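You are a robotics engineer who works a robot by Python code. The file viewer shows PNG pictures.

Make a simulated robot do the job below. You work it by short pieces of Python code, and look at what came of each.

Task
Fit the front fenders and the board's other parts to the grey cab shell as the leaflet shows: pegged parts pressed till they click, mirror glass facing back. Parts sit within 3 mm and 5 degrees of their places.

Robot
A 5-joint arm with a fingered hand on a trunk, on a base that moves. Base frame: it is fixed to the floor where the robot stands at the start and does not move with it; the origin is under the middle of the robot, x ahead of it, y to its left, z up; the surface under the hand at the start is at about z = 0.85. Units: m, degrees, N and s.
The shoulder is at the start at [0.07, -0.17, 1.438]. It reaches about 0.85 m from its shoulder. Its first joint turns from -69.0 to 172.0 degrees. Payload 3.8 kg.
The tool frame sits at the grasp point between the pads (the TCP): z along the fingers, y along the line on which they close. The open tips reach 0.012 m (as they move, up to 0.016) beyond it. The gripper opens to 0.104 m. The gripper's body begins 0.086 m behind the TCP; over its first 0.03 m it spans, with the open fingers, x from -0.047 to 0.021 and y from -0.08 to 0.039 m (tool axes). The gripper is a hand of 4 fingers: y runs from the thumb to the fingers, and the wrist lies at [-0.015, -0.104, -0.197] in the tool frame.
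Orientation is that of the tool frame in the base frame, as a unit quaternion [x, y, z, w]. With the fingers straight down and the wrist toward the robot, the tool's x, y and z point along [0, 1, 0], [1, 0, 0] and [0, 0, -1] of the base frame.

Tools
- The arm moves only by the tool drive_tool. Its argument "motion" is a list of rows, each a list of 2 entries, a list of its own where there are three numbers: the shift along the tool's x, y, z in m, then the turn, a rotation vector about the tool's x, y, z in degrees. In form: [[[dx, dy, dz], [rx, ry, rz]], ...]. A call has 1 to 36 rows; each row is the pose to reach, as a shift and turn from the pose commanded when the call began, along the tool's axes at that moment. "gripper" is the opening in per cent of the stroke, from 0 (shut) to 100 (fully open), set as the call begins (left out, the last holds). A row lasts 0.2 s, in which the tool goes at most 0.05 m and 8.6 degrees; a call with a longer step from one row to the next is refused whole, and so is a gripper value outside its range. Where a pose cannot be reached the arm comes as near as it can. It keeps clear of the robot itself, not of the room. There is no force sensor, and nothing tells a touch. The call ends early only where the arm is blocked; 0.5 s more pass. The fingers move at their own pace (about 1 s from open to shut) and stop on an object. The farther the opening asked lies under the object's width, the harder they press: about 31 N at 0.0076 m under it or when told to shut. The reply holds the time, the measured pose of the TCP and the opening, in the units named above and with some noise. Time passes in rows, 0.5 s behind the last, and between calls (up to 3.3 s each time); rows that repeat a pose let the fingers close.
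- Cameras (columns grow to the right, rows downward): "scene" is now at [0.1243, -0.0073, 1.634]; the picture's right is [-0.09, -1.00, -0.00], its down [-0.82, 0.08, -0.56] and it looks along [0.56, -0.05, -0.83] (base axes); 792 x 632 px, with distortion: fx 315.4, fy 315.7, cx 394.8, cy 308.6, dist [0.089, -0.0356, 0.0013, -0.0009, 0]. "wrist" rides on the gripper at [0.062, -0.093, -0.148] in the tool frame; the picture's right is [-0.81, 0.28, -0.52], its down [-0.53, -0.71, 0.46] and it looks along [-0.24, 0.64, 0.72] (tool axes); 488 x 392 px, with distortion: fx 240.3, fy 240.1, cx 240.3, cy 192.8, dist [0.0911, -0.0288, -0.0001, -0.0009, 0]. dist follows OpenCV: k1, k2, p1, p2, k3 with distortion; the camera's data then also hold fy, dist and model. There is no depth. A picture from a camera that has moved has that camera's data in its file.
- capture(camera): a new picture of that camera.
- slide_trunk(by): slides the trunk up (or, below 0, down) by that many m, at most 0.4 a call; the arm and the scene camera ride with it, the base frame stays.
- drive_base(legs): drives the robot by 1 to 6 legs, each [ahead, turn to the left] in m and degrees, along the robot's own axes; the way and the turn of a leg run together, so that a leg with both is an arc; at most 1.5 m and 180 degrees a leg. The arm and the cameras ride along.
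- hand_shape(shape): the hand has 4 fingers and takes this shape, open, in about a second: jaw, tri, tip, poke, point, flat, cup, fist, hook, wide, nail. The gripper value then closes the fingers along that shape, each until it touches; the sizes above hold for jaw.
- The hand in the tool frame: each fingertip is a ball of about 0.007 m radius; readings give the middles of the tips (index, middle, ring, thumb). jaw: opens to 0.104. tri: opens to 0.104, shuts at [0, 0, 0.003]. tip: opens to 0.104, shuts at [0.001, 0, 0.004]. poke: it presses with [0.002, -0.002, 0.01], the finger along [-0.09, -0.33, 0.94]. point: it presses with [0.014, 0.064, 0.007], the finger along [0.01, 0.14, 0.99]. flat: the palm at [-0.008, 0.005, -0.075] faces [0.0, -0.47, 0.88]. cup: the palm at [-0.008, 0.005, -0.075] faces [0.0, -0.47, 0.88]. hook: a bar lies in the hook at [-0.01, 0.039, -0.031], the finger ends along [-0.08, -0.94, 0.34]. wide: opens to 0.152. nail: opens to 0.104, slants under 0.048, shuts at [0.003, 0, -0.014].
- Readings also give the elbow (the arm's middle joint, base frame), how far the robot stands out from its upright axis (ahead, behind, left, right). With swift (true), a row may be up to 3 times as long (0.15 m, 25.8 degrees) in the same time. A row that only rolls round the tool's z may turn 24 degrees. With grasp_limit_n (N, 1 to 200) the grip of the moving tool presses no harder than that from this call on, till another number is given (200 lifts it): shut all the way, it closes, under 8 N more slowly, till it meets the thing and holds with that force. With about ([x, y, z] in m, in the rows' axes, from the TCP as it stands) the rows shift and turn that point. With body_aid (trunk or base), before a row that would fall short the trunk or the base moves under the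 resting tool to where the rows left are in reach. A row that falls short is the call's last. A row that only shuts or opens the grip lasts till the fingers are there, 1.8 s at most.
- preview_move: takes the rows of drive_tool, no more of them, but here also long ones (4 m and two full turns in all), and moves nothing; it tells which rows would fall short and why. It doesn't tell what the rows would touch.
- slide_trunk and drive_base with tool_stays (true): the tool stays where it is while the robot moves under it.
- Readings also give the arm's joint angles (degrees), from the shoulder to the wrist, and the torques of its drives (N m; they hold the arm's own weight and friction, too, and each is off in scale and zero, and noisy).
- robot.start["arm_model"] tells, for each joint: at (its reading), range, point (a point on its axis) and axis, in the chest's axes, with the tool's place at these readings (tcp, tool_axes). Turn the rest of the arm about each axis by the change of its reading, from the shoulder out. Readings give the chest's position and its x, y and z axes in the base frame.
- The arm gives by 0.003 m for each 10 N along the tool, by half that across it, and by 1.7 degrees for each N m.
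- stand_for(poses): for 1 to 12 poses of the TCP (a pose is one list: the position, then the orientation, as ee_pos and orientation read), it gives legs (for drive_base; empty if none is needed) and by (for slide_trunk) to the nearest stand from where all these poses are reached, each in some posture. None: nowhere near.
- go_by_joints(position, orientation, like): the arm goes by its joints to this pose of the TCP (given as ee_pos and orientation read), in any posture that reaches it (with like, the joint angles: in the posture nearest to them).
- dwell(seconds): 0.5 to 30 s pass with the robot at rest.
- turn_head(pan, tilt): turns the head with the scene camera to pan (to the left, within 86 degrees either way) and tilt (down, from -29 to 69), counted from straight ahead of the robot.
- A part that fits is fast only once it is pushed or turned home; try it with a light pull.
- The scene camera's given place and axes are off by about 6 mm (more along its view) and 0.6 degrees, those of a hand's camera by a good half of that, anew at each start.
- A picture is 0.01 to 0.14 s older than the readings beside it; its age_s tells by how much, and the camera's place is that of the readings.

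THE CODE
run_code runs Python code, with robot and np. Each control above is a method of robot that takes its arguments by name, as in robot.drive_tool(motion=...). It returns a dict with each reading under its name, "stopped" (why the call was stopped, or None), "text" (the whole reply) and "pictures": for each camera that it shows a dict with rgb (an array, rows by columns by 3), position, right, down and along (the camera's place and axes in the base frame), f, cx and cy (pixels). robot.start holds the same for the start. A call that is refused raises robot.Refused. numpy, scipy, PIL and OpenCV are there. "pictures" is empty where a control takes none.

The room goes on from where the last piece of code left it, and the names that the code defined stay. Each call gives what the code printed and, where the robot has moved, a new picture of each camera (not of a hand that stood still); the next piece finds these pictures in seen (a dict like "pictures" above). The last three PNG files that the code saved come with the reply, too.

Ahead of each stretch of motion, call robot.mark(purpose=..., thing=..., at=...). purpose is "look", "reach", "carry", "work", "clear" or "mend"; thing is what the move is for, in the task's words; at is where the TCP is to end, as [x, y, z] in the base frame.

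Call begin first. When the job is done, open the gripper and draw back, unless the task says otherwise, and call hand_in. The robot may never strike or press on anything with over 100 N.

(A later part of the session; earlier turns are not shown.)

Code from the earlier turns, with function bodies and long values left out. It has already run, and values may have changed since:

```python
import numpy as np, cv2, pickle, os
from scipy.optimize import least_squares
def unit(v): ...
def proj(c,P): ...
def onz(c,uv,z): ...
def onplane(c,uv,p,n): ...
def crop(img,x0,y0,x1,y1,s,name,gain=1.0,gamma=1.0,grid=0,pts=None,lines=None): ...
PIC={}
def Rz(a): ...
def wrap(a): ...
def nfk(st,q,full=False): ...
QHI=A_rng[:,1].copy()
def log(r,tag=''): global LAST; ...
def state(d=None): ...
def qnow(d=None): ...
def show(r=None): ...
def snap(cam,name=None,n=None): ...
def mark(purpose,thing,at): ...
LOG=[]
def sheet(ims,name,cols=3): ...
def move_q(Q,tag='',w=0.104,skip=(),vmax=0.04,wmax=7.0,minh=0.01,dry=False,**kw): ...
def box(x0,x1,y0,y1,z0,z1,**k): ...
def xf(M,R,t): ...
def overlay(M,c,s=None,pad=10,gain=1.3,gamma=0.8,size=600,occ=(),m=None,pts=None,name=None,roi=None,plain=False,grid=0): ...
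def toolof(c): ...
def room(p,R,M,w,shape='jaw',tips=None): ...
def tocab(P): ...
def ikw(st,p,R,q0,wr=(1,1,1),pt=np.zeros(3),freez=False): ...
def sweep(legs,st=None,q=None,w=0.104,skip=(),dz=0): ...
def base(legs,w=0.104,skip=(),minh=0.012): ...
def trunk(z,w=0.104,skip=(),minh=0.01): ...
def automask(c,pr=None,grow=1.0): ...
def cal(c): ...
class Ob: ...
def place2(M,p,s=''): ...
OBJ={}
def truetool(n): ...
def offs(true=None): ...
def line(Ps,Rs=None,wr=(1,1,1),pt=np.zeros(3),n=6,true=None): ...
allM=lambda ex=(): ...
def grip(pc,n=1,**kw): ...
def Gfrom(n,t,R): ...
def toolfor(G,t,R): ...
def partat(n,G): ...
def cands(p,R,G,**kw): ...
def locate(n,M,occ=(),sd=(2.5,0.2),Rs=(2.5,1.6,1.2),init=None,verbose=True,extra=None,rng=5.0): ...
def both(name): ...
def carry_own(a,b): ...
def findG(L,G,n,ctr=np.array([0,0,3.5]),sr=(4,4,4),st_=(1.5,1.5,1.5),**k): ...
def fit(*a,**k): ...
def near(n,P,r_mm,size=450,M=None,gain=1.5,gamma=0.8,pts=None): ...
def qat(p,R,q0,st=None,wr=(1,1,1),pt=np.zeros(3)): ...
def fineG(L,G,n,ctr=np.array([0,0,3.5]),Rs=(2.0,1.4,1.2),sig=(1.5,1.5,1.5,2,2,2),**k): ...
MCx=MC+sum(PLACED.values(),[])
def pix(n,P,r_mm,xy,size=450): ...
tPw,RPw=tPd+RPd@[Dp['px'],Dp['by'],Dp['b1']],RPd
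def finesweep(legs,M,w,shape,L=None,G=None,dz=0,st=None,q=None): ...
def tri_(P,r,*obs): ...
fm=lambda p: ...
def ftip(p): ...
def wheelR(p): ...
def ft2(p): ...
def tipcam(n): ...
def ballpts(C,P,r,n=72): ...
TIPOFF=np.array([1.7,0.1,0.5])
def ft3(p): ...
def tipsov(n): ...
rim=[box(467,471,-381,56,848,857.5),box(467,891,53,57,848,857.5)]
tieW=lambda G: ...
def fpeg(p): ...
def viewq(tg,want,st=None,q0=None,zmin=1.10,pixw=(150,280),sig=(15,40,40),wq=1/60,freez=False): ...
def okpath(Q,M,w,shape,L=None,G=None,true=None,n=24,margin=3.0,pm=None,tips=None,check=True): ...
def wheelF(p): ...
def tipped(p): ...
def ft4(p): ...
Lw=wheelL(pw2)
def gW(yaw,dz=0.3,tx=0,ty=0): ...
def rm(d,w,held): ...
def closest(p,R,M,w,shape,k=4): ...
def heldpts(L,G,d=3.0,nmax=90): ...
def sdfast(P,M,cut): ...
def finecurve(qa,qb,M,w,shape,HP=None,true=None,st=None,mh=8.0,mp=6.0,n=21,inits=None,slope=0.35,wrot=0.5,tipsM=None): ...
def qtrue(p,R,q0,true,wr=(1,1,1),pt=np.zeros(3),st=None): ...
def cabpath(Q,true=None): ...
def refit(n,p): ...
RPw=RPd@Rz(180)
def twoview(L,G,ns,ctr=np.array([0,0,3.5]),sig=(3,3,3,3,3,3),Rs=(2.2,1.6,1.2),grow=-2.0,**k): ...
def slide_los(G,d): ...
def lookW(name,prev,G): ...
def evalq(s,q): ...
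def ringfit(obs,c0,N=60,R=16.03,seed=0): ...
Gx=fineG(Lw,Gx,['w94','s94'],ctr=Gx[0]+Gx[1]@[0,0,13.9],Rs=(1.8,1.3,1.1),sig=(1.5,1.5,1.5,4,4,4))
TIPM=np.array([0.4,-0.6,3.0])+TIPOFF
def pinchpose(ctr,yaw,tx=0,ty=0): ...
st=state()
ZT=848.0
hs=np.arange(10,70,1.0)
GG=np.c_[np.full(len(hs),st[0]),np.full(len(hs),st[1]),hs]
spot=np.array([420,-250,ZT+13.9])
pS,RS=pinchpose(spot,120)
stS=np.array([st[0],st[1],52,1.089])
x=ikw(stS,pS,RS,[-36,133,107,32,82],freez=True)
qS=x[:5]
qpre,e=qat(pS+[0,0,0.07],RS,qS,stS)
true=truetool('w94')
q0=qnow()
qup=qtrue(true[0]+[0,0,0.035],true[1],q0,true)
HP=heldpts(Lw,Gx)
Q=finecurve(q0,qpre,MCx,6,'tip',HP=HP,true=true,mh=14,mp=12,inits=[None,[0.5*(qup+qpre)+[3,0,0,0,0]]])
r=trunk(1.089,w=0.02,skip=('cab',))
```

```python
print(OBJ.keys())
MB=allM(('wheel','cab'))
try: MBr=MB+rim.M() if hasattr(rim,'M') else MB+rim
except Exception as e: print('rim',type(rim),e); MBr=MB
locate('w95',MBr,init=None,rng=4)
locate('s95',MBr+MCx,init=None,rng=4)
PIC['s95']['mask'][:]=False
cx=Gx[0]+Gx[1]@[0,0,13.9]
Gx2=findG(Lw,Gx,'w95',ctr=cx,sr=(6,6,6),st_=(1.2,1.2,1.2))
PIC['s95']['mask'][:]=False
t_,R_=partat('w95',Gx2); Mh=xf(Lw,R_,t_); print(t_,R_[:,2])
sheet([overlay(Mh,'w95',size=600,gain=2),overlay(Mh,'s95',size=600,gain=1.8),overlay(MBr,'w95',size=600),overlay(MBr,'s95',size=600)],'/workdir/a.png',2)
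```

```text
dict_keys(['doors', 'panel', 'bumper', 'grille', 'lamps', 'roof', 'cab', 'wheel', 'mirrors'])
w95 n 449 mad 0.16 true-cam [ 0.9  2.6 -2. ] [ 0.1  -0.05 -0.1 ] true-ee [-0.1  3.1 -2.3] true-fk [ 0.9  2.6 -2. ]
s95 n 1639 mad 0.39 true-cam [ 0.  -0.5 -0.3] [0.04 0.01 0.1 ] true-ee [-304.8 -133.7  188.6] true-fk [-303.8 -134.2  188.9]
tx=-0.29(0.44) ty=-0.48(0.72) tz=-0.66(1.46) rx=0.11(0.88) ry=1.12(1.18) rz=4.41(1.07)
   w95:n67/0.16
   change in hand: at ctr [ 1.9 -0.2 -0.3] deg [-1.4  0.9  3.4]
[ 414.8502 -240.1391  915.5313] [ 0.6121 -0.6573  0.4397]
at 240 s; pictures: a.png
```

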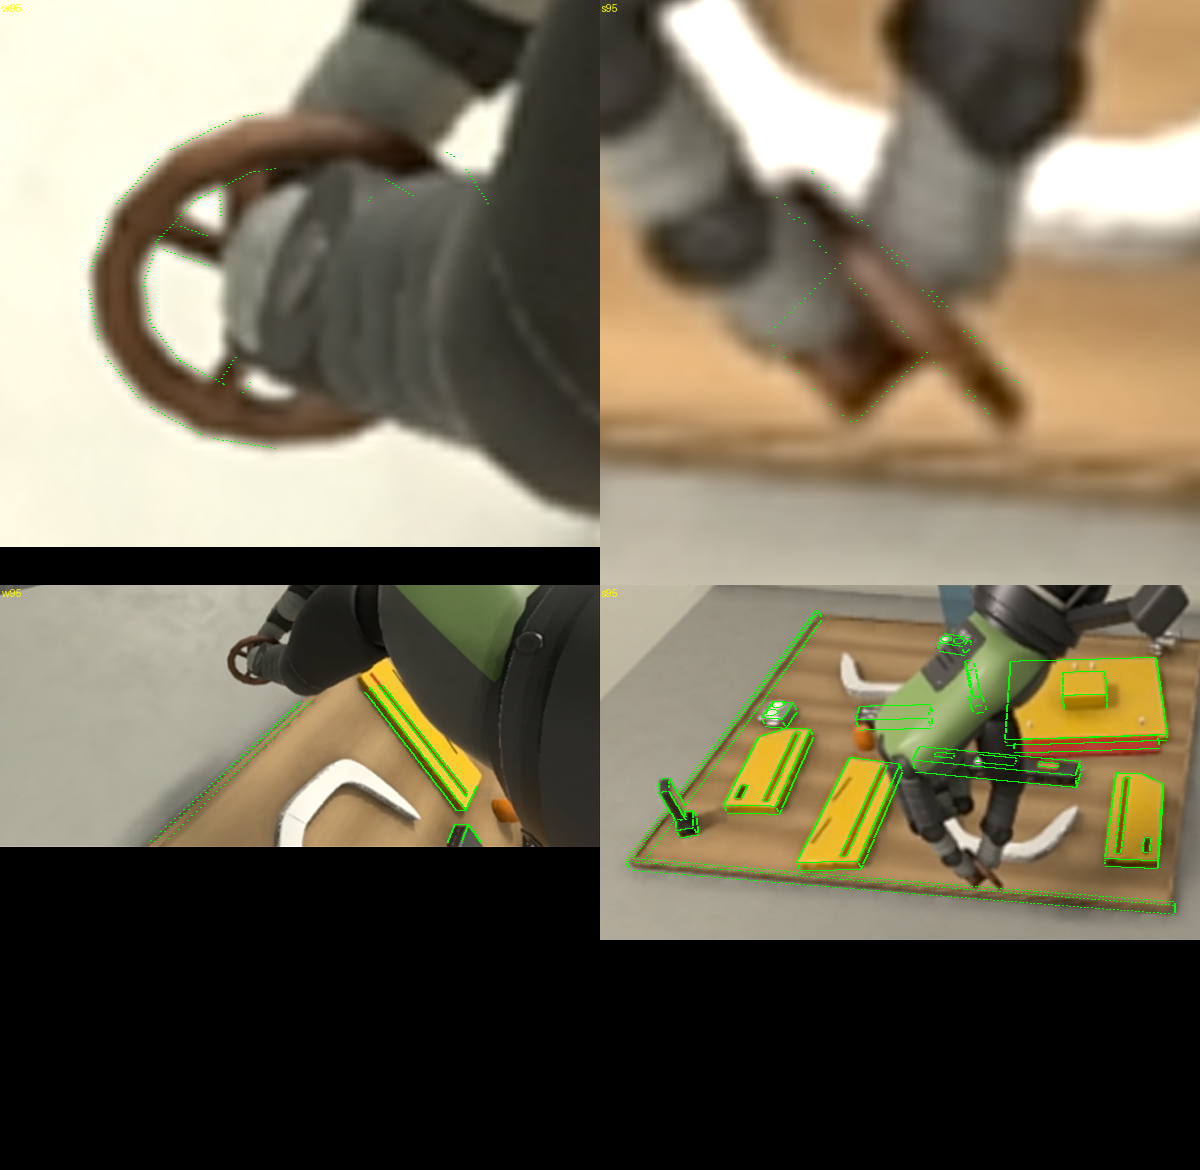

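```python
Gx2=fineG(Lw,Gx2,['w95','s95'],ctr=cx,Rs=(1.8,1.3,1.1),sig=(1.5,1.5,1.5,4,4,4))
true=truetool('w95'); t_,R_=partat('w95',Gx2); n_=R_[:,2]; print('tilt',np.degrees(np.arccos(n_[2])),'dir',np.degrees(np.arctan2(n_[1],n_[0])))
def lowW(t,R):
    n=R[:,2]; s=np.hypot(n[0],n[1]); return t[2]-6.56*s, (t+13.9*n)[2]-16.03*s-2.35
st,q0,dp,dR=offs(true)
def fW(q):
    p,R=nfk(st,q); p=(p+dp)*1000; R=dR@R; t=p+R@Gx2[0]; Rw=R@Gx2[1]; return p,R,t,Rw
def f(q,h):
    p,R,t,Rw=fW(q); a,b=lowW(t,Rw); return np.r_[t[:2]-[418,-250],(a-ZT-h)*5,np.degrees(np.arccos(Rw[2,2]))-48,(q-qS)/15]
qd=least_squares(f,qS,args=(0.3,)).x; p,R,t,Rw=fW(qd); print(qd.round(1),t.round(1),Rw[:,2].round(2),np.round(lowW(t,Rw),1),'tool y',R[:,1].round(2),'z',R[:,2].round(2))
qm=least_squares(f,qd,args=(15,)).x
TBL=[box(293,965,-1200,200,ZT-20,ZT,use=False)]
Q=[0.5*(q0+qm),qm,qd]
okpath(Q,TBL+MBr+MCx,4,'tip',Lw,Gx2,true,margin=3,pm=-0.5,tips=LAST['fingertips'])
print(room(p,R,TBL+MBr,46,'tip'))
move_q(Q,w=0.02,skip=('table','parts'),dry=True)
```

```text
tx=-0.05(0.11) ty=-0.12(0.16) tz=0.23(0.25) rx=-0.74(0.67) ry=0.73(1.09) rz=1.35(0.81)
   w95:n62/0.17 s95:n24/0.21
   change in hand: at ctr [-0.  -0.1  0.2] deg [-0.7  0.7  1.3]
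tilt 64.68055731028113 dir -48.09181739385137
[-46.1 151.6  91.8  53.8  95.2] [ 418.  -249.8  853.2] [ 0.62 -0.43  0.66] [848.3 848. ] tool y [-0.56  0.77 -0.3 ] z [-0.07 -0.4  -0.91]
room {'index': (10.5, 1.0), 'thumb': (15.5, 1.0), 'part': (-0.9, 1.0)} qm -5.0
Traceback (most recent call last):
  File "code213", line 14, in <module>
    okpath(Q,TBL+MBr+MCx,4,'tip',Lw,Gx2,true,margin=3,pm=-0.5,tips=LAST['fingertips'])
    ~~~~~~^^^^^^^^^^^^^^^^^^^^^^^^^^^^^^^^^^^^^^^^^^^^^^^^^^^^^^^^^^^^^^^^^^^^^^^^^^^^
AssertionError: ['part']
at 240 s; pictures: none, as the robot has not moved
```

```python
def f(q,h,xy=None):
    p,R,t,Rw=fW(q); a,b=lowW(t,Rw)
    return np.r_[(t[:2]-[418,-245])/[5,12] if xy is None else (t[:2]-xy),(min(a,b)-ZT-h)*5,(np.degrees(np.arccos(Rw[2,2]))-50)/2,(q-qS)/8,np.maximum(0,q-(QHI-7))*3]
qd=least_squares(f,qS,args=(0.3,)).x; p,R,t,Rw=fW(qd); print(qd.round(1),t.round(1),Rw[:,2].round(2),np.degrees(np.arccos(Rw[2,2])).round(1),np.round(lowW(t,Rw),1),'tool y',R[:,1].round(2),'z',R[:,2].round(2))
qm=qtrue((p+[0,0,14])/1000,R,qd,true)
Q=[0.5*(q0+qm),qm,qd]
okpath(Q,TBL+MBr+MCx,4,'tip',Lw,Gx2,true,margin=3,pm=-1.5,tips=LAST['fingertips'])
print(room(p,R,TBL+MBr,46,'tip'))
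move_q(Q,w=0.02,skip=('table','parts'),dry=True)
```

```text
[-35.3 140.1 107.8  32.3  74.6] [ 419. -229.  856.] [ 0.58 -0.58  0.57] 55.6 [850.6 848.3] tool y [-0.64  0.76 -0.1 ] z [ 0.14 -0.01 -0.99]
room {'index': (14.3, 1.0), 'thumb': (16.3, 1.0), 'part': (-0.5, 1.0)} qm 6.9
{'index': 12.6, 'middle': 42.3, 'ring': 48.6, 'thumb': 19.4, 'palm': 92.2, 'wrist': 124.4, 'cam': 159.5}
4 rows {'hand': 0.095, 'at': 0.0, 'arm': 0.076, 'self': 0.238, 'qm': 6.9} every row is in reach
at 240 s; pictures: scene, wrist
```

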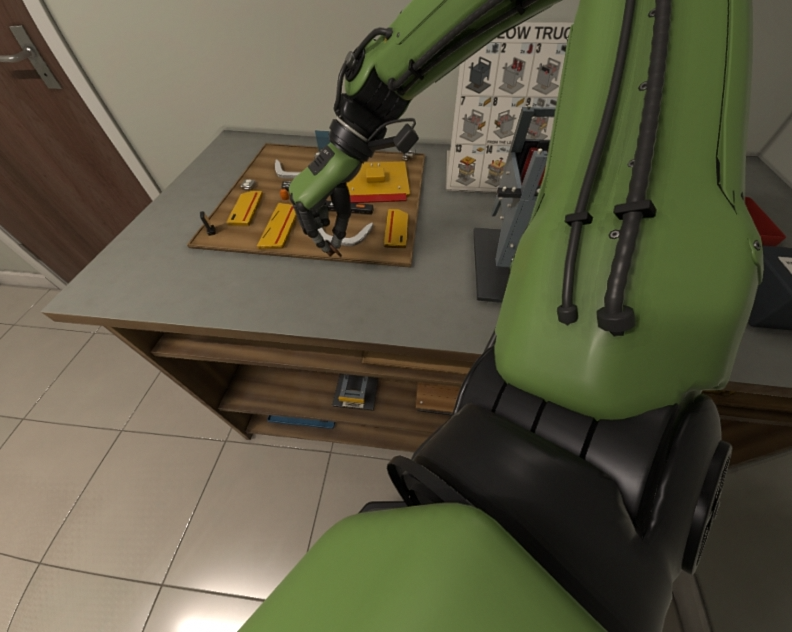

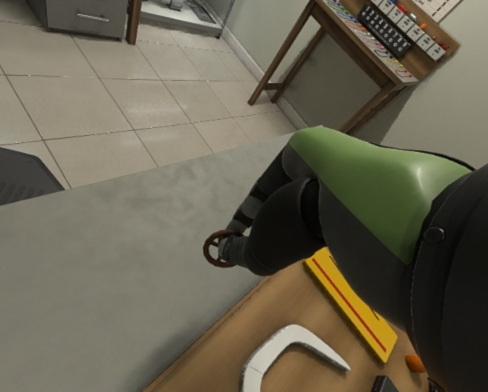

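```python
mark('mend','steering wheel',p/1000)
r=move_q(Q,'wheel down',w=0.02,skip=('table','parts'),vmax=0.02); print(r['fingertips'])
both('96')
locate('w96',MBr,init=carry_own('w95','w96'),rng=3)
locate('s96',MBr+MCx,init=None,rng=3); PIC['s96']['mask'][:]=False
Gx3=fineG(Lw,Gx2,['w96','s96'],ctr=cx,Rs=(2.2,1.5,1.1),sig=(1.5,1.5,1.5,4,4,4))
t_,R_=partat('w96',Gx3); print(t_,R_[:,2],np.degrees(np.arccos(R_[2,2])),lowW(t_,R_))
Mh=xf(Lw,R_,t_); sheet([overlay(Mh,'w96',size=600,gain=1.6,pad=20),overlay(Mh,'s96',size=600,gain=1.6)],'/workdir/a.png',2)
```

```text
5 rows {'hand': 0.095, 'at': 0.0, 'arm': 0.076, 'self': 0.238, 'qm': 6.9} every row is in reach
t 241.5 stop None | st [-0.0771 -0.4394 52.1021  1.0876] q [-35.5 140.  107.8  31.9  74.6] 
  tcp [ 0.4233 -0.2348  0.876 ] y [-0.6398  0.7621 -0.0998] z [ 0.1424 -0.0101 -0.9898] w 0.0025 tip
[[0.0011, 0.0068, 0.0042], [-0.0076, -0.0023, -0.0546], [-0.0254, -0.0059, -0.0626], [0.0012, -0.0093, 0.0022]]
w96 n 326 mad 0.12 true-cam [ 2.  -0.3  2. ] [-0.21  0.27  0.37] true-ee [ 1.7 -0.2  2.4] true-fk [ 2.  -0.3  2. ]
s96 n 1161 mad 0.39 true-cam [-1.1 -0.4 -0.6] [-0.03 -0.14  0.1 ] true-ee [-307.  -145.   249.3] true-fk [-306.6 -145.1  248.9]
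tx=-1.12(0.23) ty=0.43(0.34) tz=0.16(0.68) rx=-3.12(0.83) ry=-0.65(1.89) rz=-1.35(1.08)
   w96:n56/0.19 s96:n14/0.76
   change in hand: at ctr [-1.1  0.4  0.2] deg [-3.1 -0.7 -1.3]
[ 421.2492 -231.7783  860.0659] [ 0.6195 -0.5854  0.523 ] 58.466447500632114 (np.float64(854.4745831678767), np.float64(851.3226489655474))
at 242 s; pictures: scene, wrist, a.png
```

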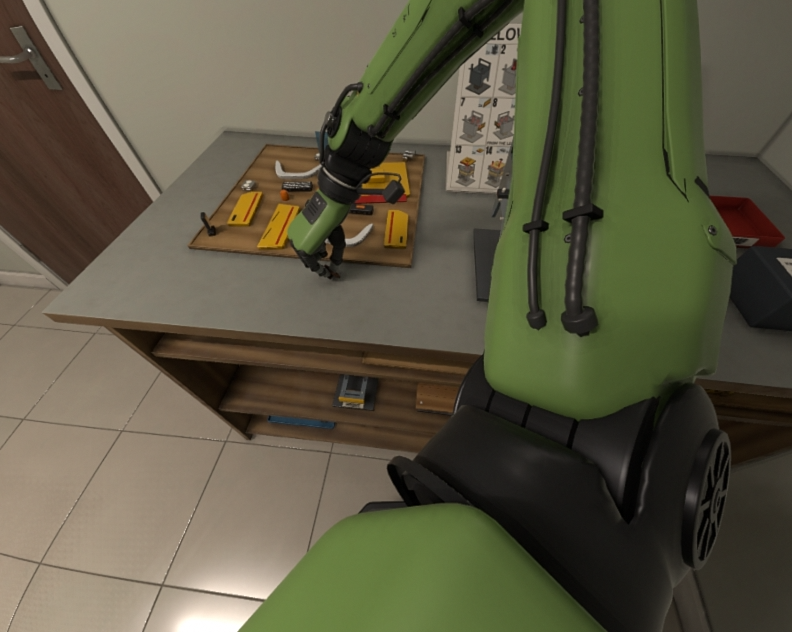

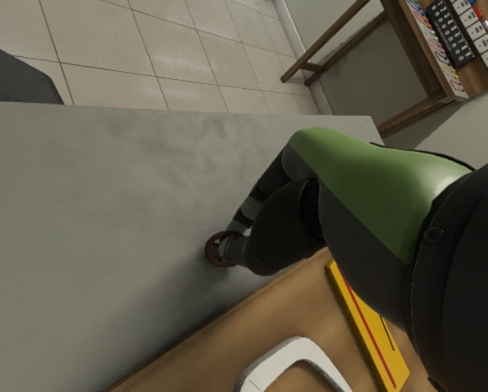

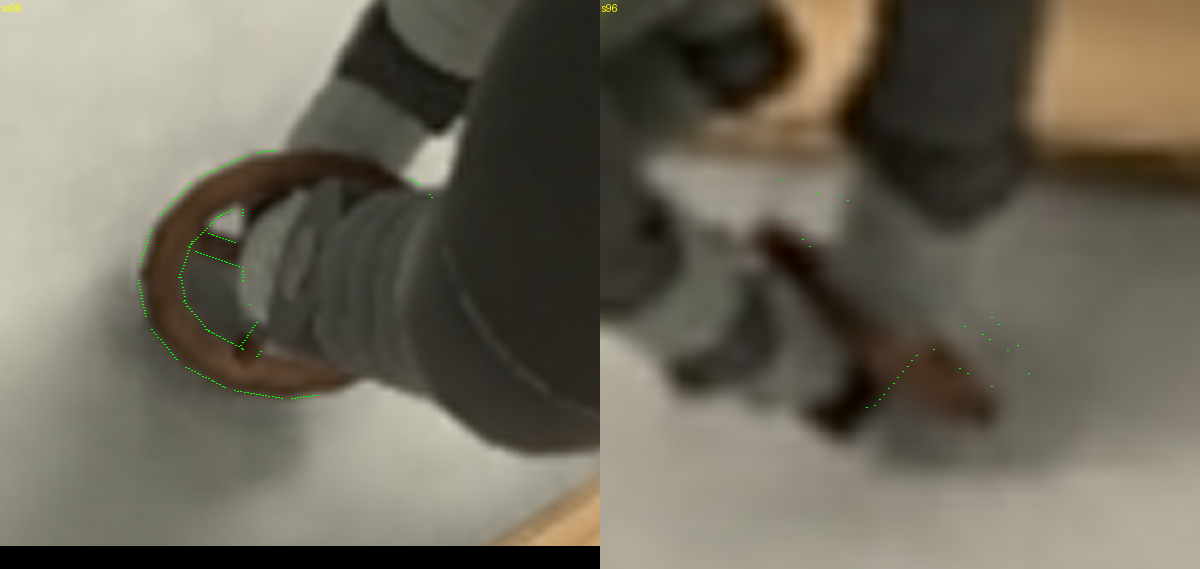

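```python
PIC['w96']['own']=carry_own('w95','w96')
Gx3=fineG(Lw,Gx2,['w96','s96'],ctr=cx,Rs=(2.2,1.5,1.1),sig=(1.5,1.5,1.5,4,4,4))
t_,R_=partat('w96',Gx3); print(t_,R_[:,2],np.degrees(np.arccos(R_[2,2])),np.round(lowW(t_,R_),1))
Mh=xf(Lw,R_,t_); sheet([overlay(Mh,'w96',size=600,gain=1.6,pad=20),overlay(Mh,'s96',size=600,gain=1.6)],'/workdir/a.png',2)
```

```text
tx=-1.53(0.19) ty=1.26(0.27) tz=1.81(0.50) rx=-2.15(0.94) ry=-0.40(1.73) rz=-1.36(1.09)
   w96:n57/0.24 s96:n20/0.30
   change in hand: at ctr [-1.5  1.3  1.8] deg [-2.1 -0.4 -1.4]
[ 420.2987 -227.9948  854.1657] [ 0.608  -0.5841  0.5377] 57.4695456941151 [848.6 845.8]
at 242 s; pictures: a.png
```

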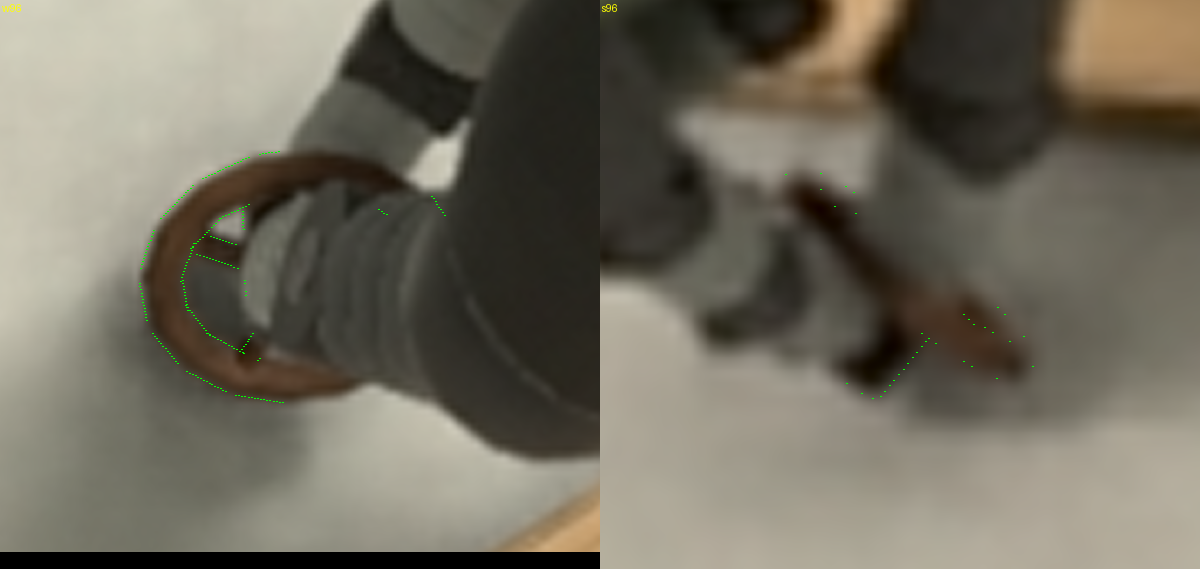

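```python
r=grip(34); print(r['fingertips'],r['gripper_width'])
both('97')
P=t_+13.9*R_[:,2]
sheet([near('w97',P,45,650,gain=1.5),near('s97',P,45,650,gain=1.5)],'/workdir/a.png',2)
```

```text
grip None 0.0367 [[0.0001, 0.0252, 0.0036], [-0.0089, -0.0036, -0.0464], [-0.0253, -0.0069, -0.0562], [0.0001, -0.0253, 0.0032]]
[[0.0001, 0.0252, 0.0036], [-0.0089, -0.0036, -0.0464], [-0.0253, -0.0069, -0.0562], [0.0001, -0.0253, 0.0032]] 0.0367
at 243 s; pictures: scene, wrist, a.png
```

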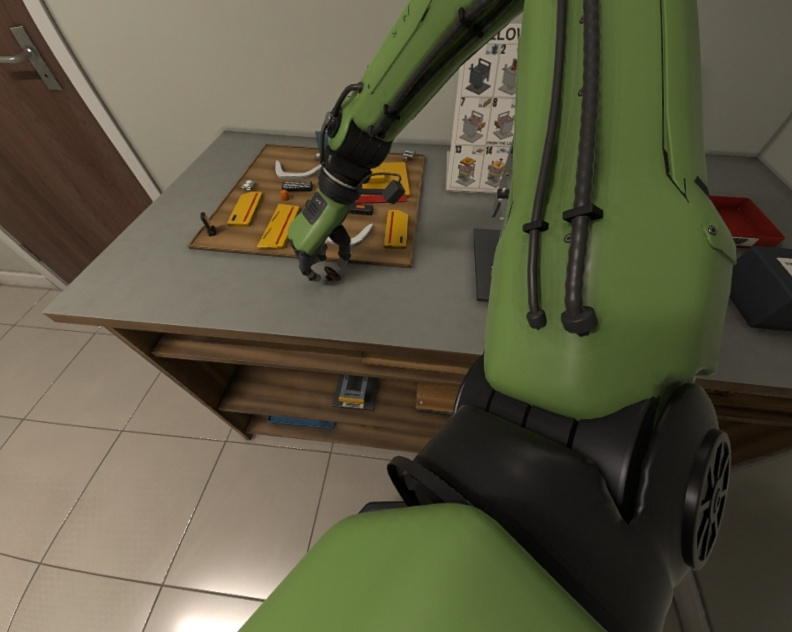

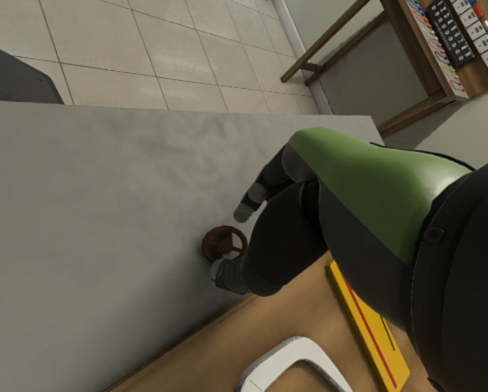

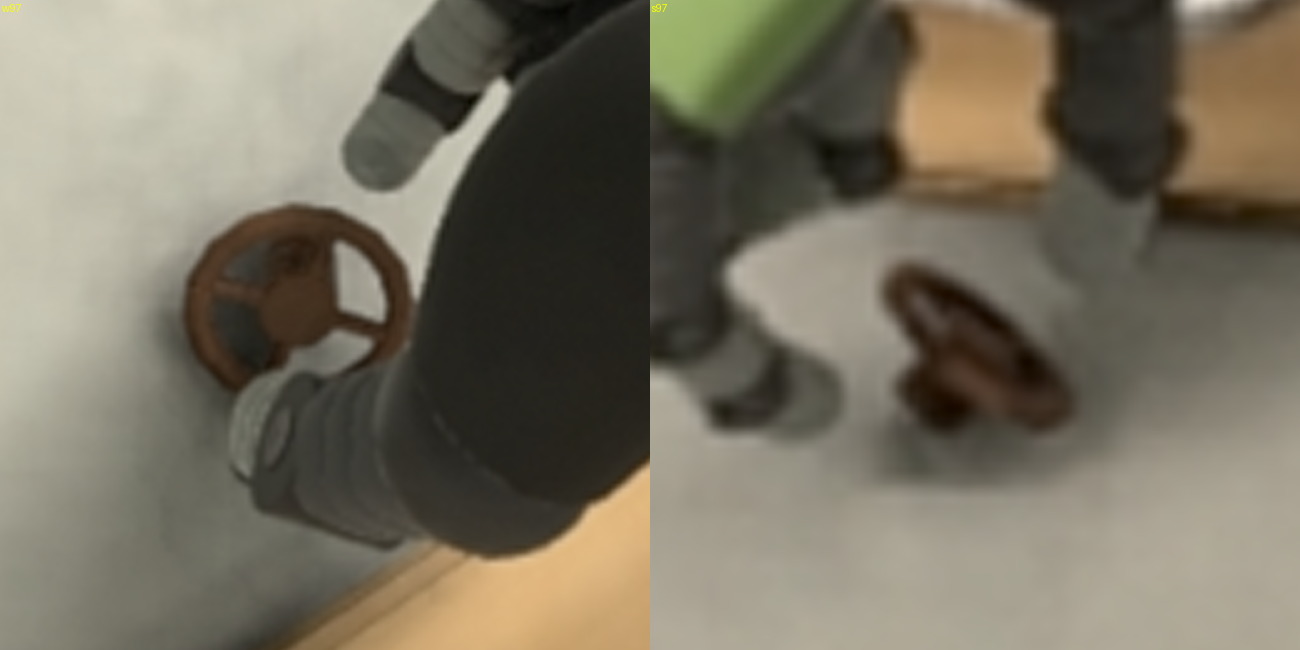

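```python
PIC['w97']['own']=carry_own('w96','w97'); PIC['s97']['own']=PIC['s96']['own'].copy(); PIC['s97']['mask'][:]=False
obs={'w97':[tuple(pix('w97',P,45,xy,650)) for xy in [(290,217),(230,240),(200,290),(205,340),(230,378),(350,228),(390,265),(402,310),(385,350)]],
     's97':[tuple(pix('s97',P,45,xy,650)) for xy in [(895-650,280),(925-650,272),(985-650,305),(1040-650,360),(1060-650,405),(1030-650,415),(905-650,315)]]}
res=ringfit(obs,P,N=20)
for c,x,nr in res[:3]: print(round(c,2),x.round(1),nr.round(2),np.degrees(np.arccos(nr[2])).round(1))
c,x,nr=res[0]
e=onplane(cal('w97'),pix('w97',P,45,(220,287),650),x/1000,nr)[0]*1000-x; ex=unit(e-nr*(e@nr)); Rw=np.c_[ex,np.cross(nr,ex),nr]
Gt=Gfrom('w97',x-13.9*nr,Rw); Gt=fineG(Lw,Gt,['w97','s97'],ctr=Gt[0]+Gt[1]@[0,0,13.9],Rs=(2,1.4,1.1),sig=(2,2,2,5,5,5))
t_,R_=partat('w97',Gt); print(t_,R_[:,2],np.degrees(np.arccos(R_[2,2])),np.round(lowW(t_,R_),1),'dir',np.degrees(np.arctan2(R_[1,2],R_[0,2])))
Mh=xf(Lw,R_,t_); T=tipsov('w97'); print(T[[0,3]].round(1)); print(((T[[0,3]]-t_)@R_).round(1))
sheet([overlay(Mh,'w97',size=600,gain=1.6,pad=25,pts=T[[0,3]]),overlay(Mh,'s97',size=600,gain=1.6,pad=16,pts=T[[0,3]])],'/workdir/a.png',2)
```

```text
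1.17 [ 425.  -238.4  860.1] [ 0.42 -0.63  0.66] 49.1
9.04 [ 424.8 -233.   852.2] [-0.32 -0.46  0.83] 33.7
32.68 [ 422.6 -248.2  876.3] [-0.68 -0.19  0.7 ] 45.2
tx=-1.54(0.13) ty=0.76(0.14) tz=0.93(0.26) rx=-1.72(0.72) ry=3.33(1.12) rz=0.42(0.75)
   w97:n125/0.27 s97:n52/0.22
   change in hand: at ctr [-1.5  0.8  0.9] deg [-1.7  3.3  0.4]
[ 419.5122 -228.1491  850.4036] [ 0.4514 -0.6259  0.636 ] 50.5043153770676 [845.3 844.5] dir -54.19714364514408
[[ 406.7 -214.4  866.8]
 [ 439.  -252.8  872.4]]
[[ -6.7 -23.7  -3.9]
 [ -0.2   3.3  38.2]]
at 243 s; pictures: a.png
```

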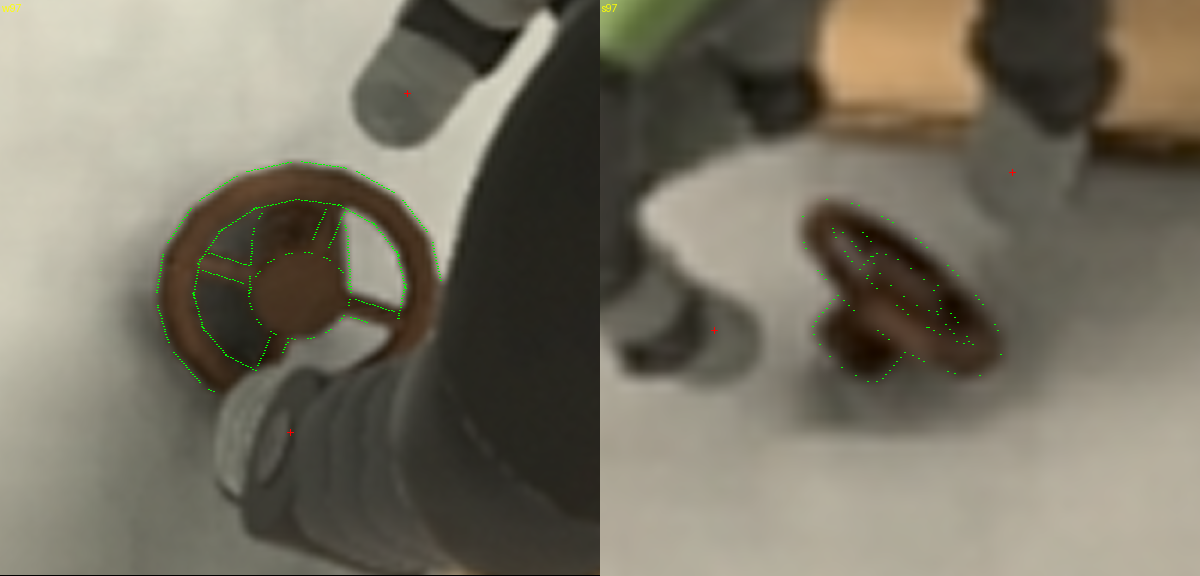

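```python
true=truetool('w97'); n_=R_[:,2]; d=unit([n_[0],n_[1],0]); th=np.arccos(n_[2]); piv=t_+6.56*(np.cos(th)*d-np.sin(th)*np.array([0,0,1.])); print(piv)
pth=(np.array(LAST['fingertips'][3])*1000+TIPOFF)/1000
def thumbto(x,h): return (piv+d*x+[0,0,h])/1000-true[1]@pth
Q=line([thumbto(8,27),thumbto(-9,25.5)],pt=pth,true=true,n=4,wr=(1,1,0.5))
s_,q0,dp,dR=offs(true)
for q in Q[1::2]:
    p,R=nfk(s_,q); p=(p+dp)*1000; R=dR@R; tp=np.array([p+R@(np.array(LAST['fingertips'][i])*1000+TIPOFF) for i in (0,3)])-piv
    print(q.round(0),'index',(tp[0]@d).round(1),tp[0][2].round(1),'thumb',(tp[1]@d).round(1),np.cross(d,tp[1])[2].round(1),tp[1][2].round(1))
okpath(Q,TBL+MBr+MCx,35,'tip',true=true,margin=3)
```

```text
[ 421.953  -231.533   845.3414]
orientation left over (tool axes) [10.86 -3.23 18.77]
[-35. 142. 111.  25.  78.] index -32.4 20.0 thumb 17.6 0.7 27.0
[-34. 145. 115.  17.  83.] index -41.6 18.1 thumb 8.0 -0.0 27.0
[-35. 150. 117.  11.  90.] index -49.0 15.4 thumb -0.5 -0.0 26.3
[-36. 155. 118.   7.  99.] index -55.9 13.2 thumb -9.0 -0.0 25.5
room {'index': (3.7, 1.0), 'thumb': (16.2, 1.0)} qm -7.7
Traceback (most recent call last):
  File "code219", line 9, in <module>
    okpath(Q,TBL+MBr+MCx,35,'tip',true=true,margin=3)
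    ~~~~~~^^^^^^^^^^^^^^^^^^^^^^^^^^^^^^^^^^^^^^^^^^^
AssertionError: []
at 243 s; pictures: none, as the robot has not moved
```

```python
st=state(); er=unit(np.r_[true[0][:2]-st[:2],0])
q1=qtrue(true[0]-er*0.0075-np.array([0,0,0.0007]),true[1],qnow(),true,pt=pth); print(q1.round(1),qtrue.err.round(1))
for a in (0,1,2,2.5,3,3.5,3.9):
    s=st.copy(); s[2]+=a; p,R=nfk(s,q1); p=(p+dp)*1000; R=dR@R; tp=np.array([p+R@(np.array(LAST['fingertips'][i])*1000+TIPOFF) for i in (0,3)])-piv
    print(a,'index',(tp[0]@d).round(1),tp[0][2].round(1),'thumb',(tp[1]@d).round(1),np.cross(d,tp[1])[2].round(1),tp[1][2].round(1))
mark('mend','steering wheel',p/1000)
r=move_q([q1],'line up',w=0.035,skip=('table','parts'),vmax=0.02)
r=base([[0,3.7]],w=0.035,skip=('table','parts'))
both('98')
sheet([near('w98',piv+[0,0,12],45,650,gain=1.5),near('s98',piv+[0,0,12],45,650,gain=1.5)],'/workdir/a.png',2)
```

```text
[-35.3 139.4 108.5  32.6  74.7] [-0.9  1.  -0.3]
0 index -24.6 21.5 thumb 25.5 -5.9 26.3
1 index -33.6 21.5 thumb 16.5 -3.4 26.3
2 index -42.6 21.5 thumb 7.3 -1.0 26.3
2.5 index -47.1 21.5 thumb 2.8 0.2 26.3
3 index -51.6 21.5 thumb -1.8 1.3 26.3
3.5 index -56.2 21.5 thumb -6.4 2.3 26.3
3.9 index -59.8 21.5 thumb -10.1 3.1 26.3
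1 rows {'hand': 0.105, 'at': 0.99, 'arm': 0.077, 'self': 0.238, 'qm': 7.0} every row is in reach
t 244.0 stop None | st [-0.0775 -0.4394 52.1021  1.0925] q [-35.8 139.3 108.6  32.1  74.2] 
  tcp [ 0.417  -0.2391  0.8765] y [-0.6484  0.7562 -0.0879] z [ 0.1207 -0.0119 -0.9926] w 0.0367 tip
{'hand': 0.104, 'arm': 0.079, 'umax': -0.077, 'end': array([-0.0775, -0.4394, 55.8021,  1.0925])}
base None [-0.0774 -0.4394 55.8895  1.0922]
at 246 s; pictures: scene, wrist, a.png
```

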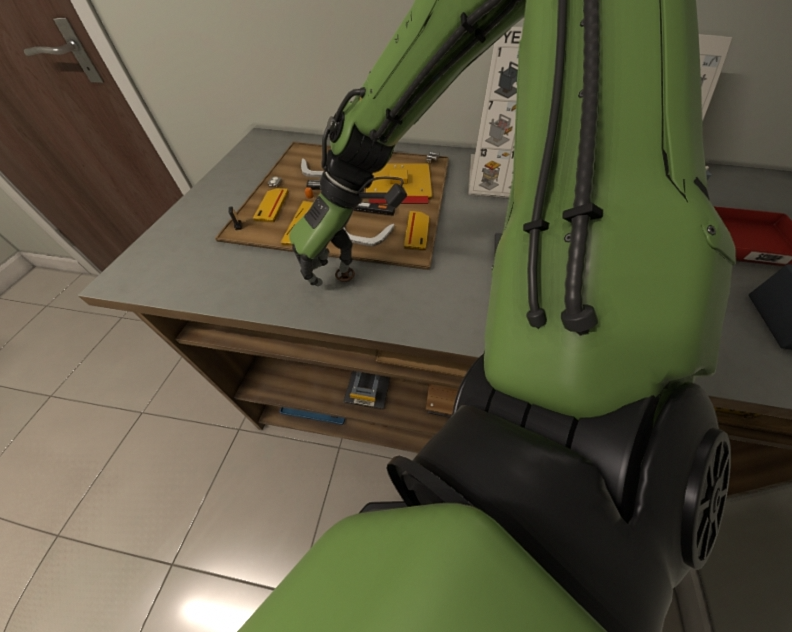

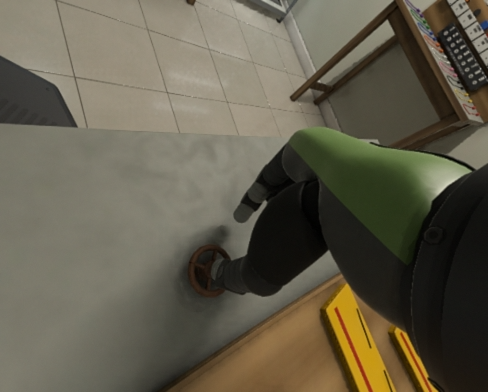

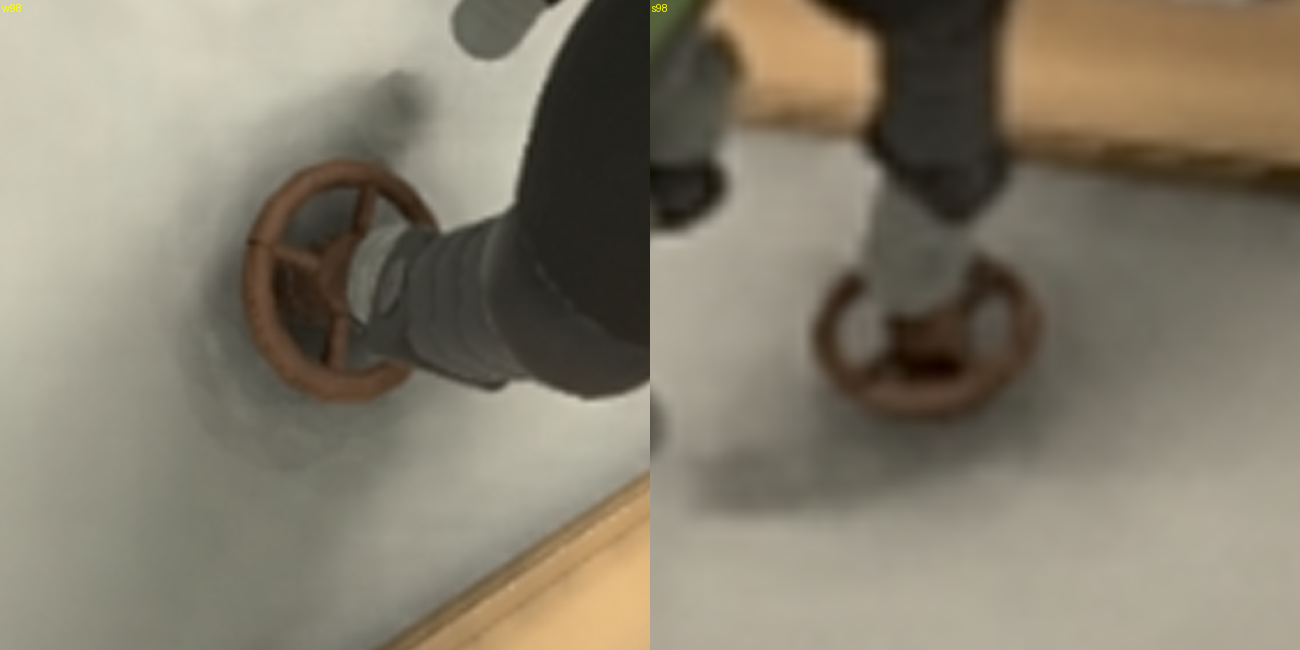

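```python
def standfit(n,p0,prev,sz=1.5):
    w,s='w'+n,'s'+n
    locate(s,MBr+MCx,init=None,rng=3,verbose=False); automask(PIC[s],toolof(PIC[w]),grow=-0.5)
    PIC[w]['own']=carry_own(prev,w)
    fn=lambda p: place2(Lw,p)
    # wrist only: the wheel relative to the hand
    a=fit(fn,p0,dict(u=4,v=4,z=4,yaw=10),[w],Rs=(3,2,1.4,1.1),step=1.0)
    b=fit(fn,{**a,'z':ZT},dict(u=4,v=4),[s],Rs=(2,1.4,1.1),step=1.0)
    return a,b
c0=onz(cal('w98'),pix('w98',piv+[0,0,12],45,(345,280),650),0.8595)[0]*1000
e=onz(cal('w98'),pix('w98',piv+[0,0,12],45,(262,248),650),0.8595)[0]*1000-c0
a,b=standfit('98',dict(u=c0[0],v=c0[1],z=845.5,yaw=np.degrees(np.arctan2(e[1],e[0]))),'w97')
sheet([overlay(place2(Lw,a),'w98',size=600,gain=1.6,pad=25),overlay(place2(Lw,b),'s98',size=600,gain=1.6,pad=12)],'/workdir/a.png',2)
print(a,b)
```

```text
u=416.92(0.06) v=-225.39(0.25) z=846.91(0.49) yaw=-127.10(0.85)
   w98:n152/0.32
u=415.15(0.37) v=-226.25(0.26)
   s98:n44/0.32
{'u': 416.9190534207781, 'v': -225.38678358885673, 'z': 846.9148084345994, 'yaw': -127.10491665868399} {'u': 415.145568777181, 'v': -226.24657079958297, 'z': 848.0, 'yaw': -127.10491665868399}
at 246 s; pictures: a.png
```

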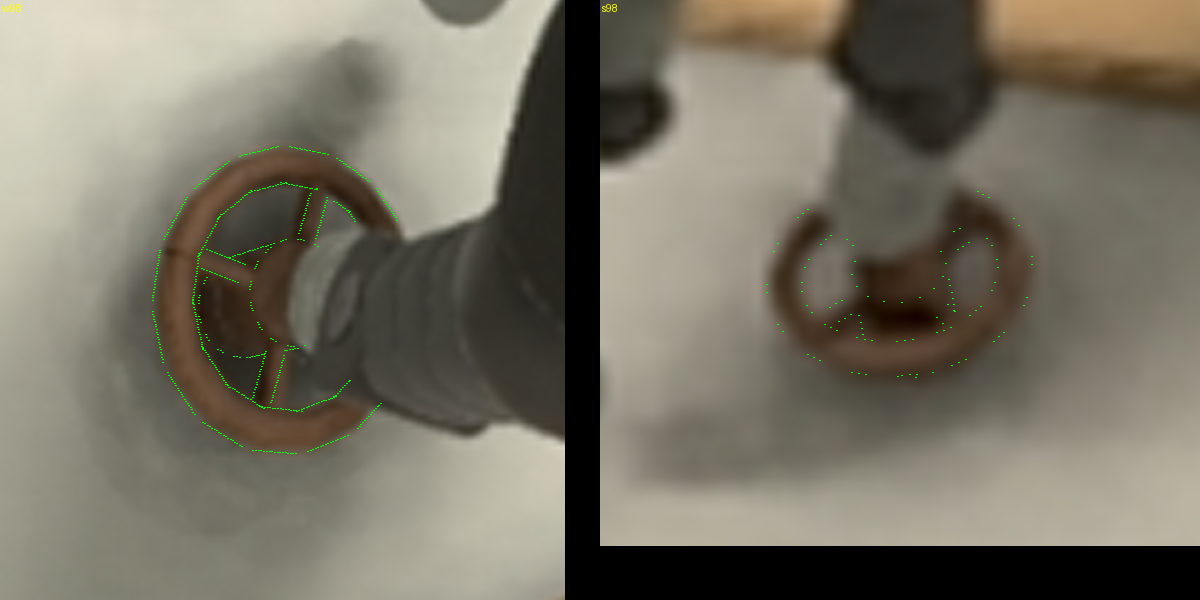

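```python
true=truetool('w98'); st,q0,dp,dR=offs(true)
ctrW=np.array([a['u'],a['v'],a['z']+13.9+0.3])
def solvepinch(ctr,yaw,q0,true,st=None,wy=0.3,wty=0.3,ty0=0,freez=False):
    s_,_,dp,dR=offs(true); st=s_ if st is None else st
    def pose(x):
        s=st.copy()
        if freez: s[3]=x[5]/100
        p,R=nfk(s,x[:5]); return (p+dp)*1000,dR@R
    def ang(R): return wrap(np.degrees(np.arctan2(R[1,1],R[0,1]))-yaw),np.degrees(np.arcsin(R[2,1])),np.degrees(np.arcsin(R[2,0]))
    def f(x):
        p,R=pose(x); A=ang(R); return np.r_[(p+R@TIPM-ctr)*10,A[0]*wy,(A[1]-LEV)*3,(A[2]-ty0)*wty]
    x=least_squares(f,np.r_[q0,st[3]*100] if freez else np.array(q0,float)).x; p,R=pose(x); solvepinch.pose=(p,R); solvepinch.ang=np.round(ang(R),1); return x
LEV=1.2   # the index tip reads about 1 mm farther out than the thumb's
for yaw in (133,138,143):
    q=solvepinch(ctrW,yaw,q0,true); print(yaw,q.round(1),solvepinch.ang)
    q=solvepinch(ctrW,yaw,q0,true,freez=True); print('   free trunk',q.round(1),solvepinch.ang)
F=np.array([d['fingertips'] for d in LOG if d['shape']=='tip' and 0.033<d['gripper_width']<0.05]); print(len(F),F[:,[0,3]].mean(0)*1000,F[:,[0,3]].std(0)*1000)
```

```text
133 [-37.6 131.5 102.7  40.5  72.5] [-0.3  1.2 -0.6]
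   free trunk [-37.2 131.9 102.1  42.1  73.2 108.7] [0.  1.2 0. ]
138 [-37.7 131.7 102.7  41.3  68.3] [-1.4  1.2 -2.7]
   free trunk [-35.8 133.8 100.1  48.   71.2 106.6] [0.  1.2 0. ]
143 [-37.7 131.8 102.6  42.2  64.1] [-2.4  1.2 -4.7]
   free trunk [-33.3 136.   97.8  54.9  69.8 103.6] [-0.   1.2  0. ]
19 [[  0.0211  27.8421   3.8158]
 [ -0.1632 -29.0579   3.1842]] [[0.1641 1.5971 0.4603]
 [0.2719 1.8922 0.1598]]
at 246 s; pictures: none, as the robot has not moved
```

```python
LEV=0.7; TIPM=np.array([0.0,-0.3,3.5])+TIPOFF
MW=place2(Lw,a)
qe=solvepinch(ctrW,143,q0,true); pe,Re=solvepinch.pose; print(solvepinch.ang)
qv=solvepinch(ctrW+[0,0,12],143,qe,true); qv2=solvepinch(ctrW+[0,0,5],143,qe,true)
qa=0.5*(q0+qv)
Q=[qa,qv,qv2,qe]
okpath(Q,MW+MBr+[box(293,965,-1200,200,820,a['z'])],46,'tip',true=true,margin=2)
Gp=(Re.T@(np.array([a['u'],a['v'],a['z']])-pe),Re.T@Rz(a['yaw']+270)); pP,RP_=toolfor(Gp,tPw,RPw); print('placing yaw',np.degrees(np.arctan2(RP_[1,1],RP_[0,1])),room(pP*1000,RP_,MCx,37,'tip'),room(pP*1000,RP_,MCx,43,'tip'))
```

```text
[-2.   0.7 -4. ]
room {'index': (5.8, 1.0), 'middle': (22.1, 1.0), 'thumb': (3.9, 0.3)} qm 7.7
placing yaw 177.45942351613576 {'index': -0.7, 'middle': 12.4, 'ring': -4.1, 'thumb': 17.2, 'palm': 23.9, 'wrist': 56.4, 'cam': 76.5} {'index': -0.7, 'middle': 12.4, 'ring': -4.1, 'thumb': 19.6, 'palm': 23.9, 'wrist': 56.4, 'cam': 76.5}
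at 246 s; pictures: none, as the robot has not moved
```

```python
Gp=(Re.T@(np.array([a['u'],a['v'],a['z']])-pe),Re.T@Rz(a['yaw'])); pP,RP_=toolfor(Gp,tPw,RPw); print('placing yaw',np.degrees(np.arctan2(RP_[1,1],RP_[0,1])),room(pP*1000,RP_,MCx,37,'tip'),room(pP*1000,RP_,MCx,43,'tip'))
mark('reach','steering wheel',pe/1000)
r=move_q(Q,'to ring',w=0.046,skip=('table','parts'),vmax=0.012,gripper=45); print(r['fingertips'])
both('99')
def relw(n,p0,prev):
    a,b=standfit(n,p0,prev); T=tipsov('w'+n)[[0,3]]; c=np.array([a['u'],a['v'],a['z']+13.9]); pt,Rt=truetool('w'+n); yh=unit([Rt[0,1],Rt[1,1],0]); xh=np.cross(yh,[0,0,-1.])
    print('tips rel. to ring centre (x,y,up):',((T-c)@np.c_[xh,yh,[0,0,1]]).round(1).tolist())
    sheet([overlay(place2(Lw,a),'w'+n,size=600,gain=1.6,pad=30,pts=np.r_[T,[T.mean(0),c]]),overlay(place2(Lw,a),'s'+n,size=600,gain=1.6,pad=14,pts=np.r_[T,[T.mean(0),c]])],'/workdir/a.png',2); return a,b
a2,b2=relw('99',a,'w98')
```

```text
placing yaw 87.45942351613574 {'index': 5.0, 'middle': 27.3, 'ring': 33.4, 'thumb': 6.9, 'palm': 27.5, 'wrist': 65.3, 'cam': 80.5} {'index': 2.2, 'middle': 27.3, 'ring': 33.4, 'thumb': 6.8, 'palm': 27.5, 'wrist': 65.3, 'cam': 80.5}
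5 rows {'hand': 0.11, 'at': 0.99, 'arm': 0.065, 'self': 0.239, 'qm': 7.7} every row is in reach
t 247.3 stop None | st [-0.0774 -0.4394 55.8478  1.0922] q [-38.1 132.7 102.1  43.2  64.3] 
  tcp [ 0.4183 -0.2271  0.8664] y [-0.7786  0.6275  0.0081] z [ 0.0352  0.0565 -0.9978] w 0.0438 tip
[[-0.0006, 0.0303, 0.0044], [-0.0089, -0.0036, -0.0464], [-0.0253, -0.0069, -0.0562], [-0.0001, -0.0309, 0.0045]]
u=416.53(0.15) v=-225.23(0.42) z=846.73(0.54) yaw=-126.20(0.86)
   w99:n124/0.18
u=414.90(0.29) v=-225.72(0.29)
   s99:n53/0.31
tips rel. to ring centre (x,y,up): [[-0.1, 29.8, 0.1], [0.3, -31.4, -0.8]]
at 247 s; pictures: scene, wrist, a.png
```

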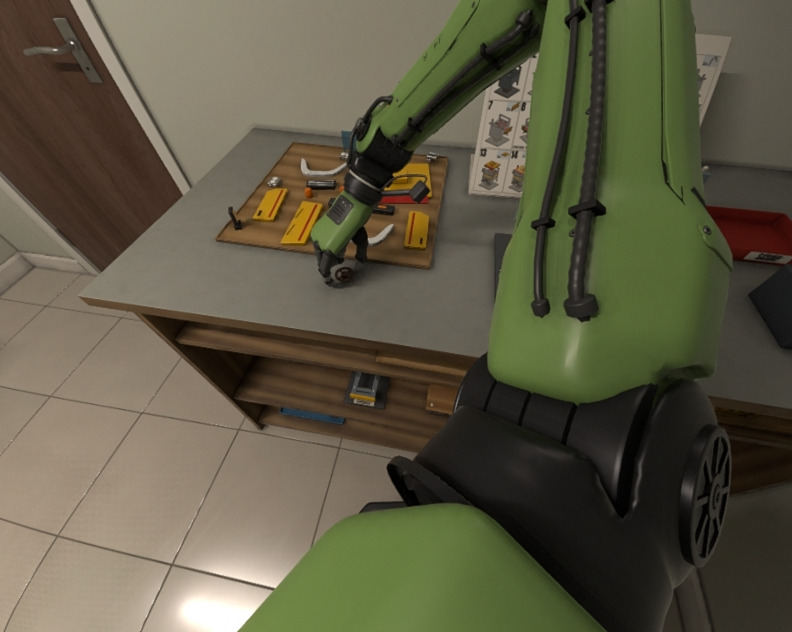

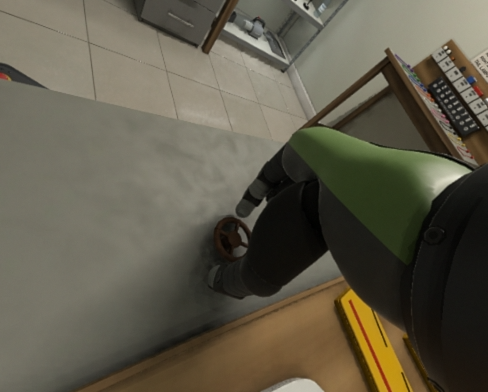

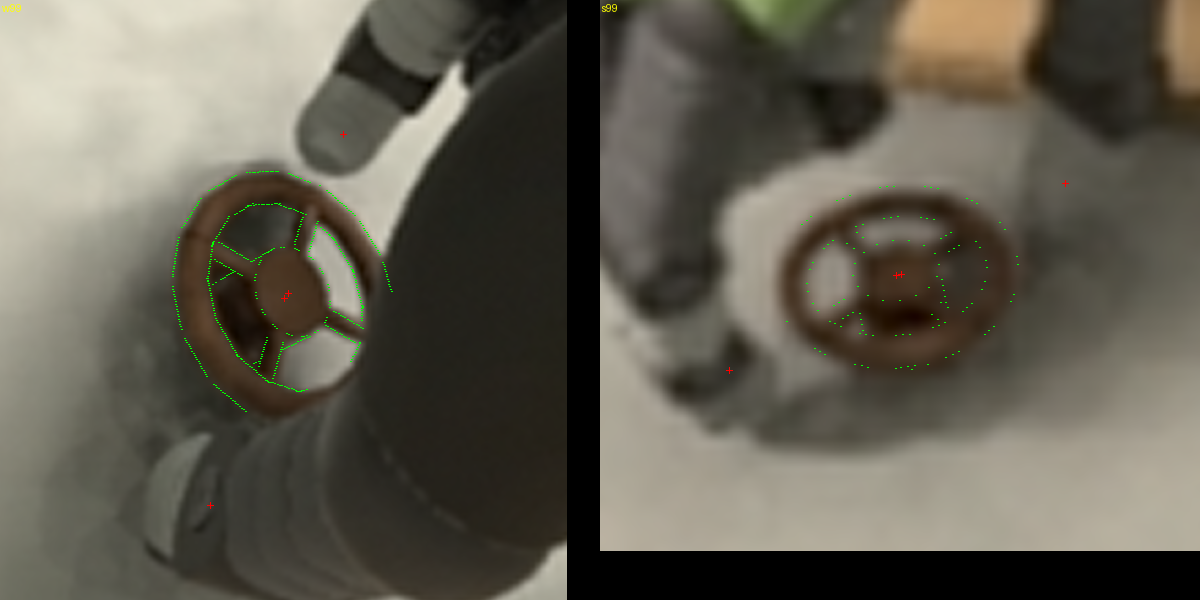

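```python
s=snap('scene','s99b',n=12); s['own']=PIC['s99']['own'].copy(); s['mask']=PIC['s99']['mask']
T=tipsov('w99')[[0,3]]; dd=np.array([b2['u']-a2['u'],b2['v']-a2['v'],b2['z']-a2['z']])
cc=cal('s99b'); lines=[]
for P in T+dd:
    uv=proj(cc,P/1000)[0]; rr=7*cc['f']/((P/1000-cc['position'])@cc['along']*1000); lines.append([uv+rr*np.array([np.cos(t),np.sin(t)]) for t in np.linspace(0,2*np.pi,30)])
I=PIC['s99b']['rgb']; I2=np.clip((I-40)*2.6,0,255)
sheet([crop(I2,320,254,368,294,15,None),crop(I2,320,254,368,294,15,None,lines=lines)],'/workdir/a.png',2)
```

```text
at 247 s; pictures: a.png
```

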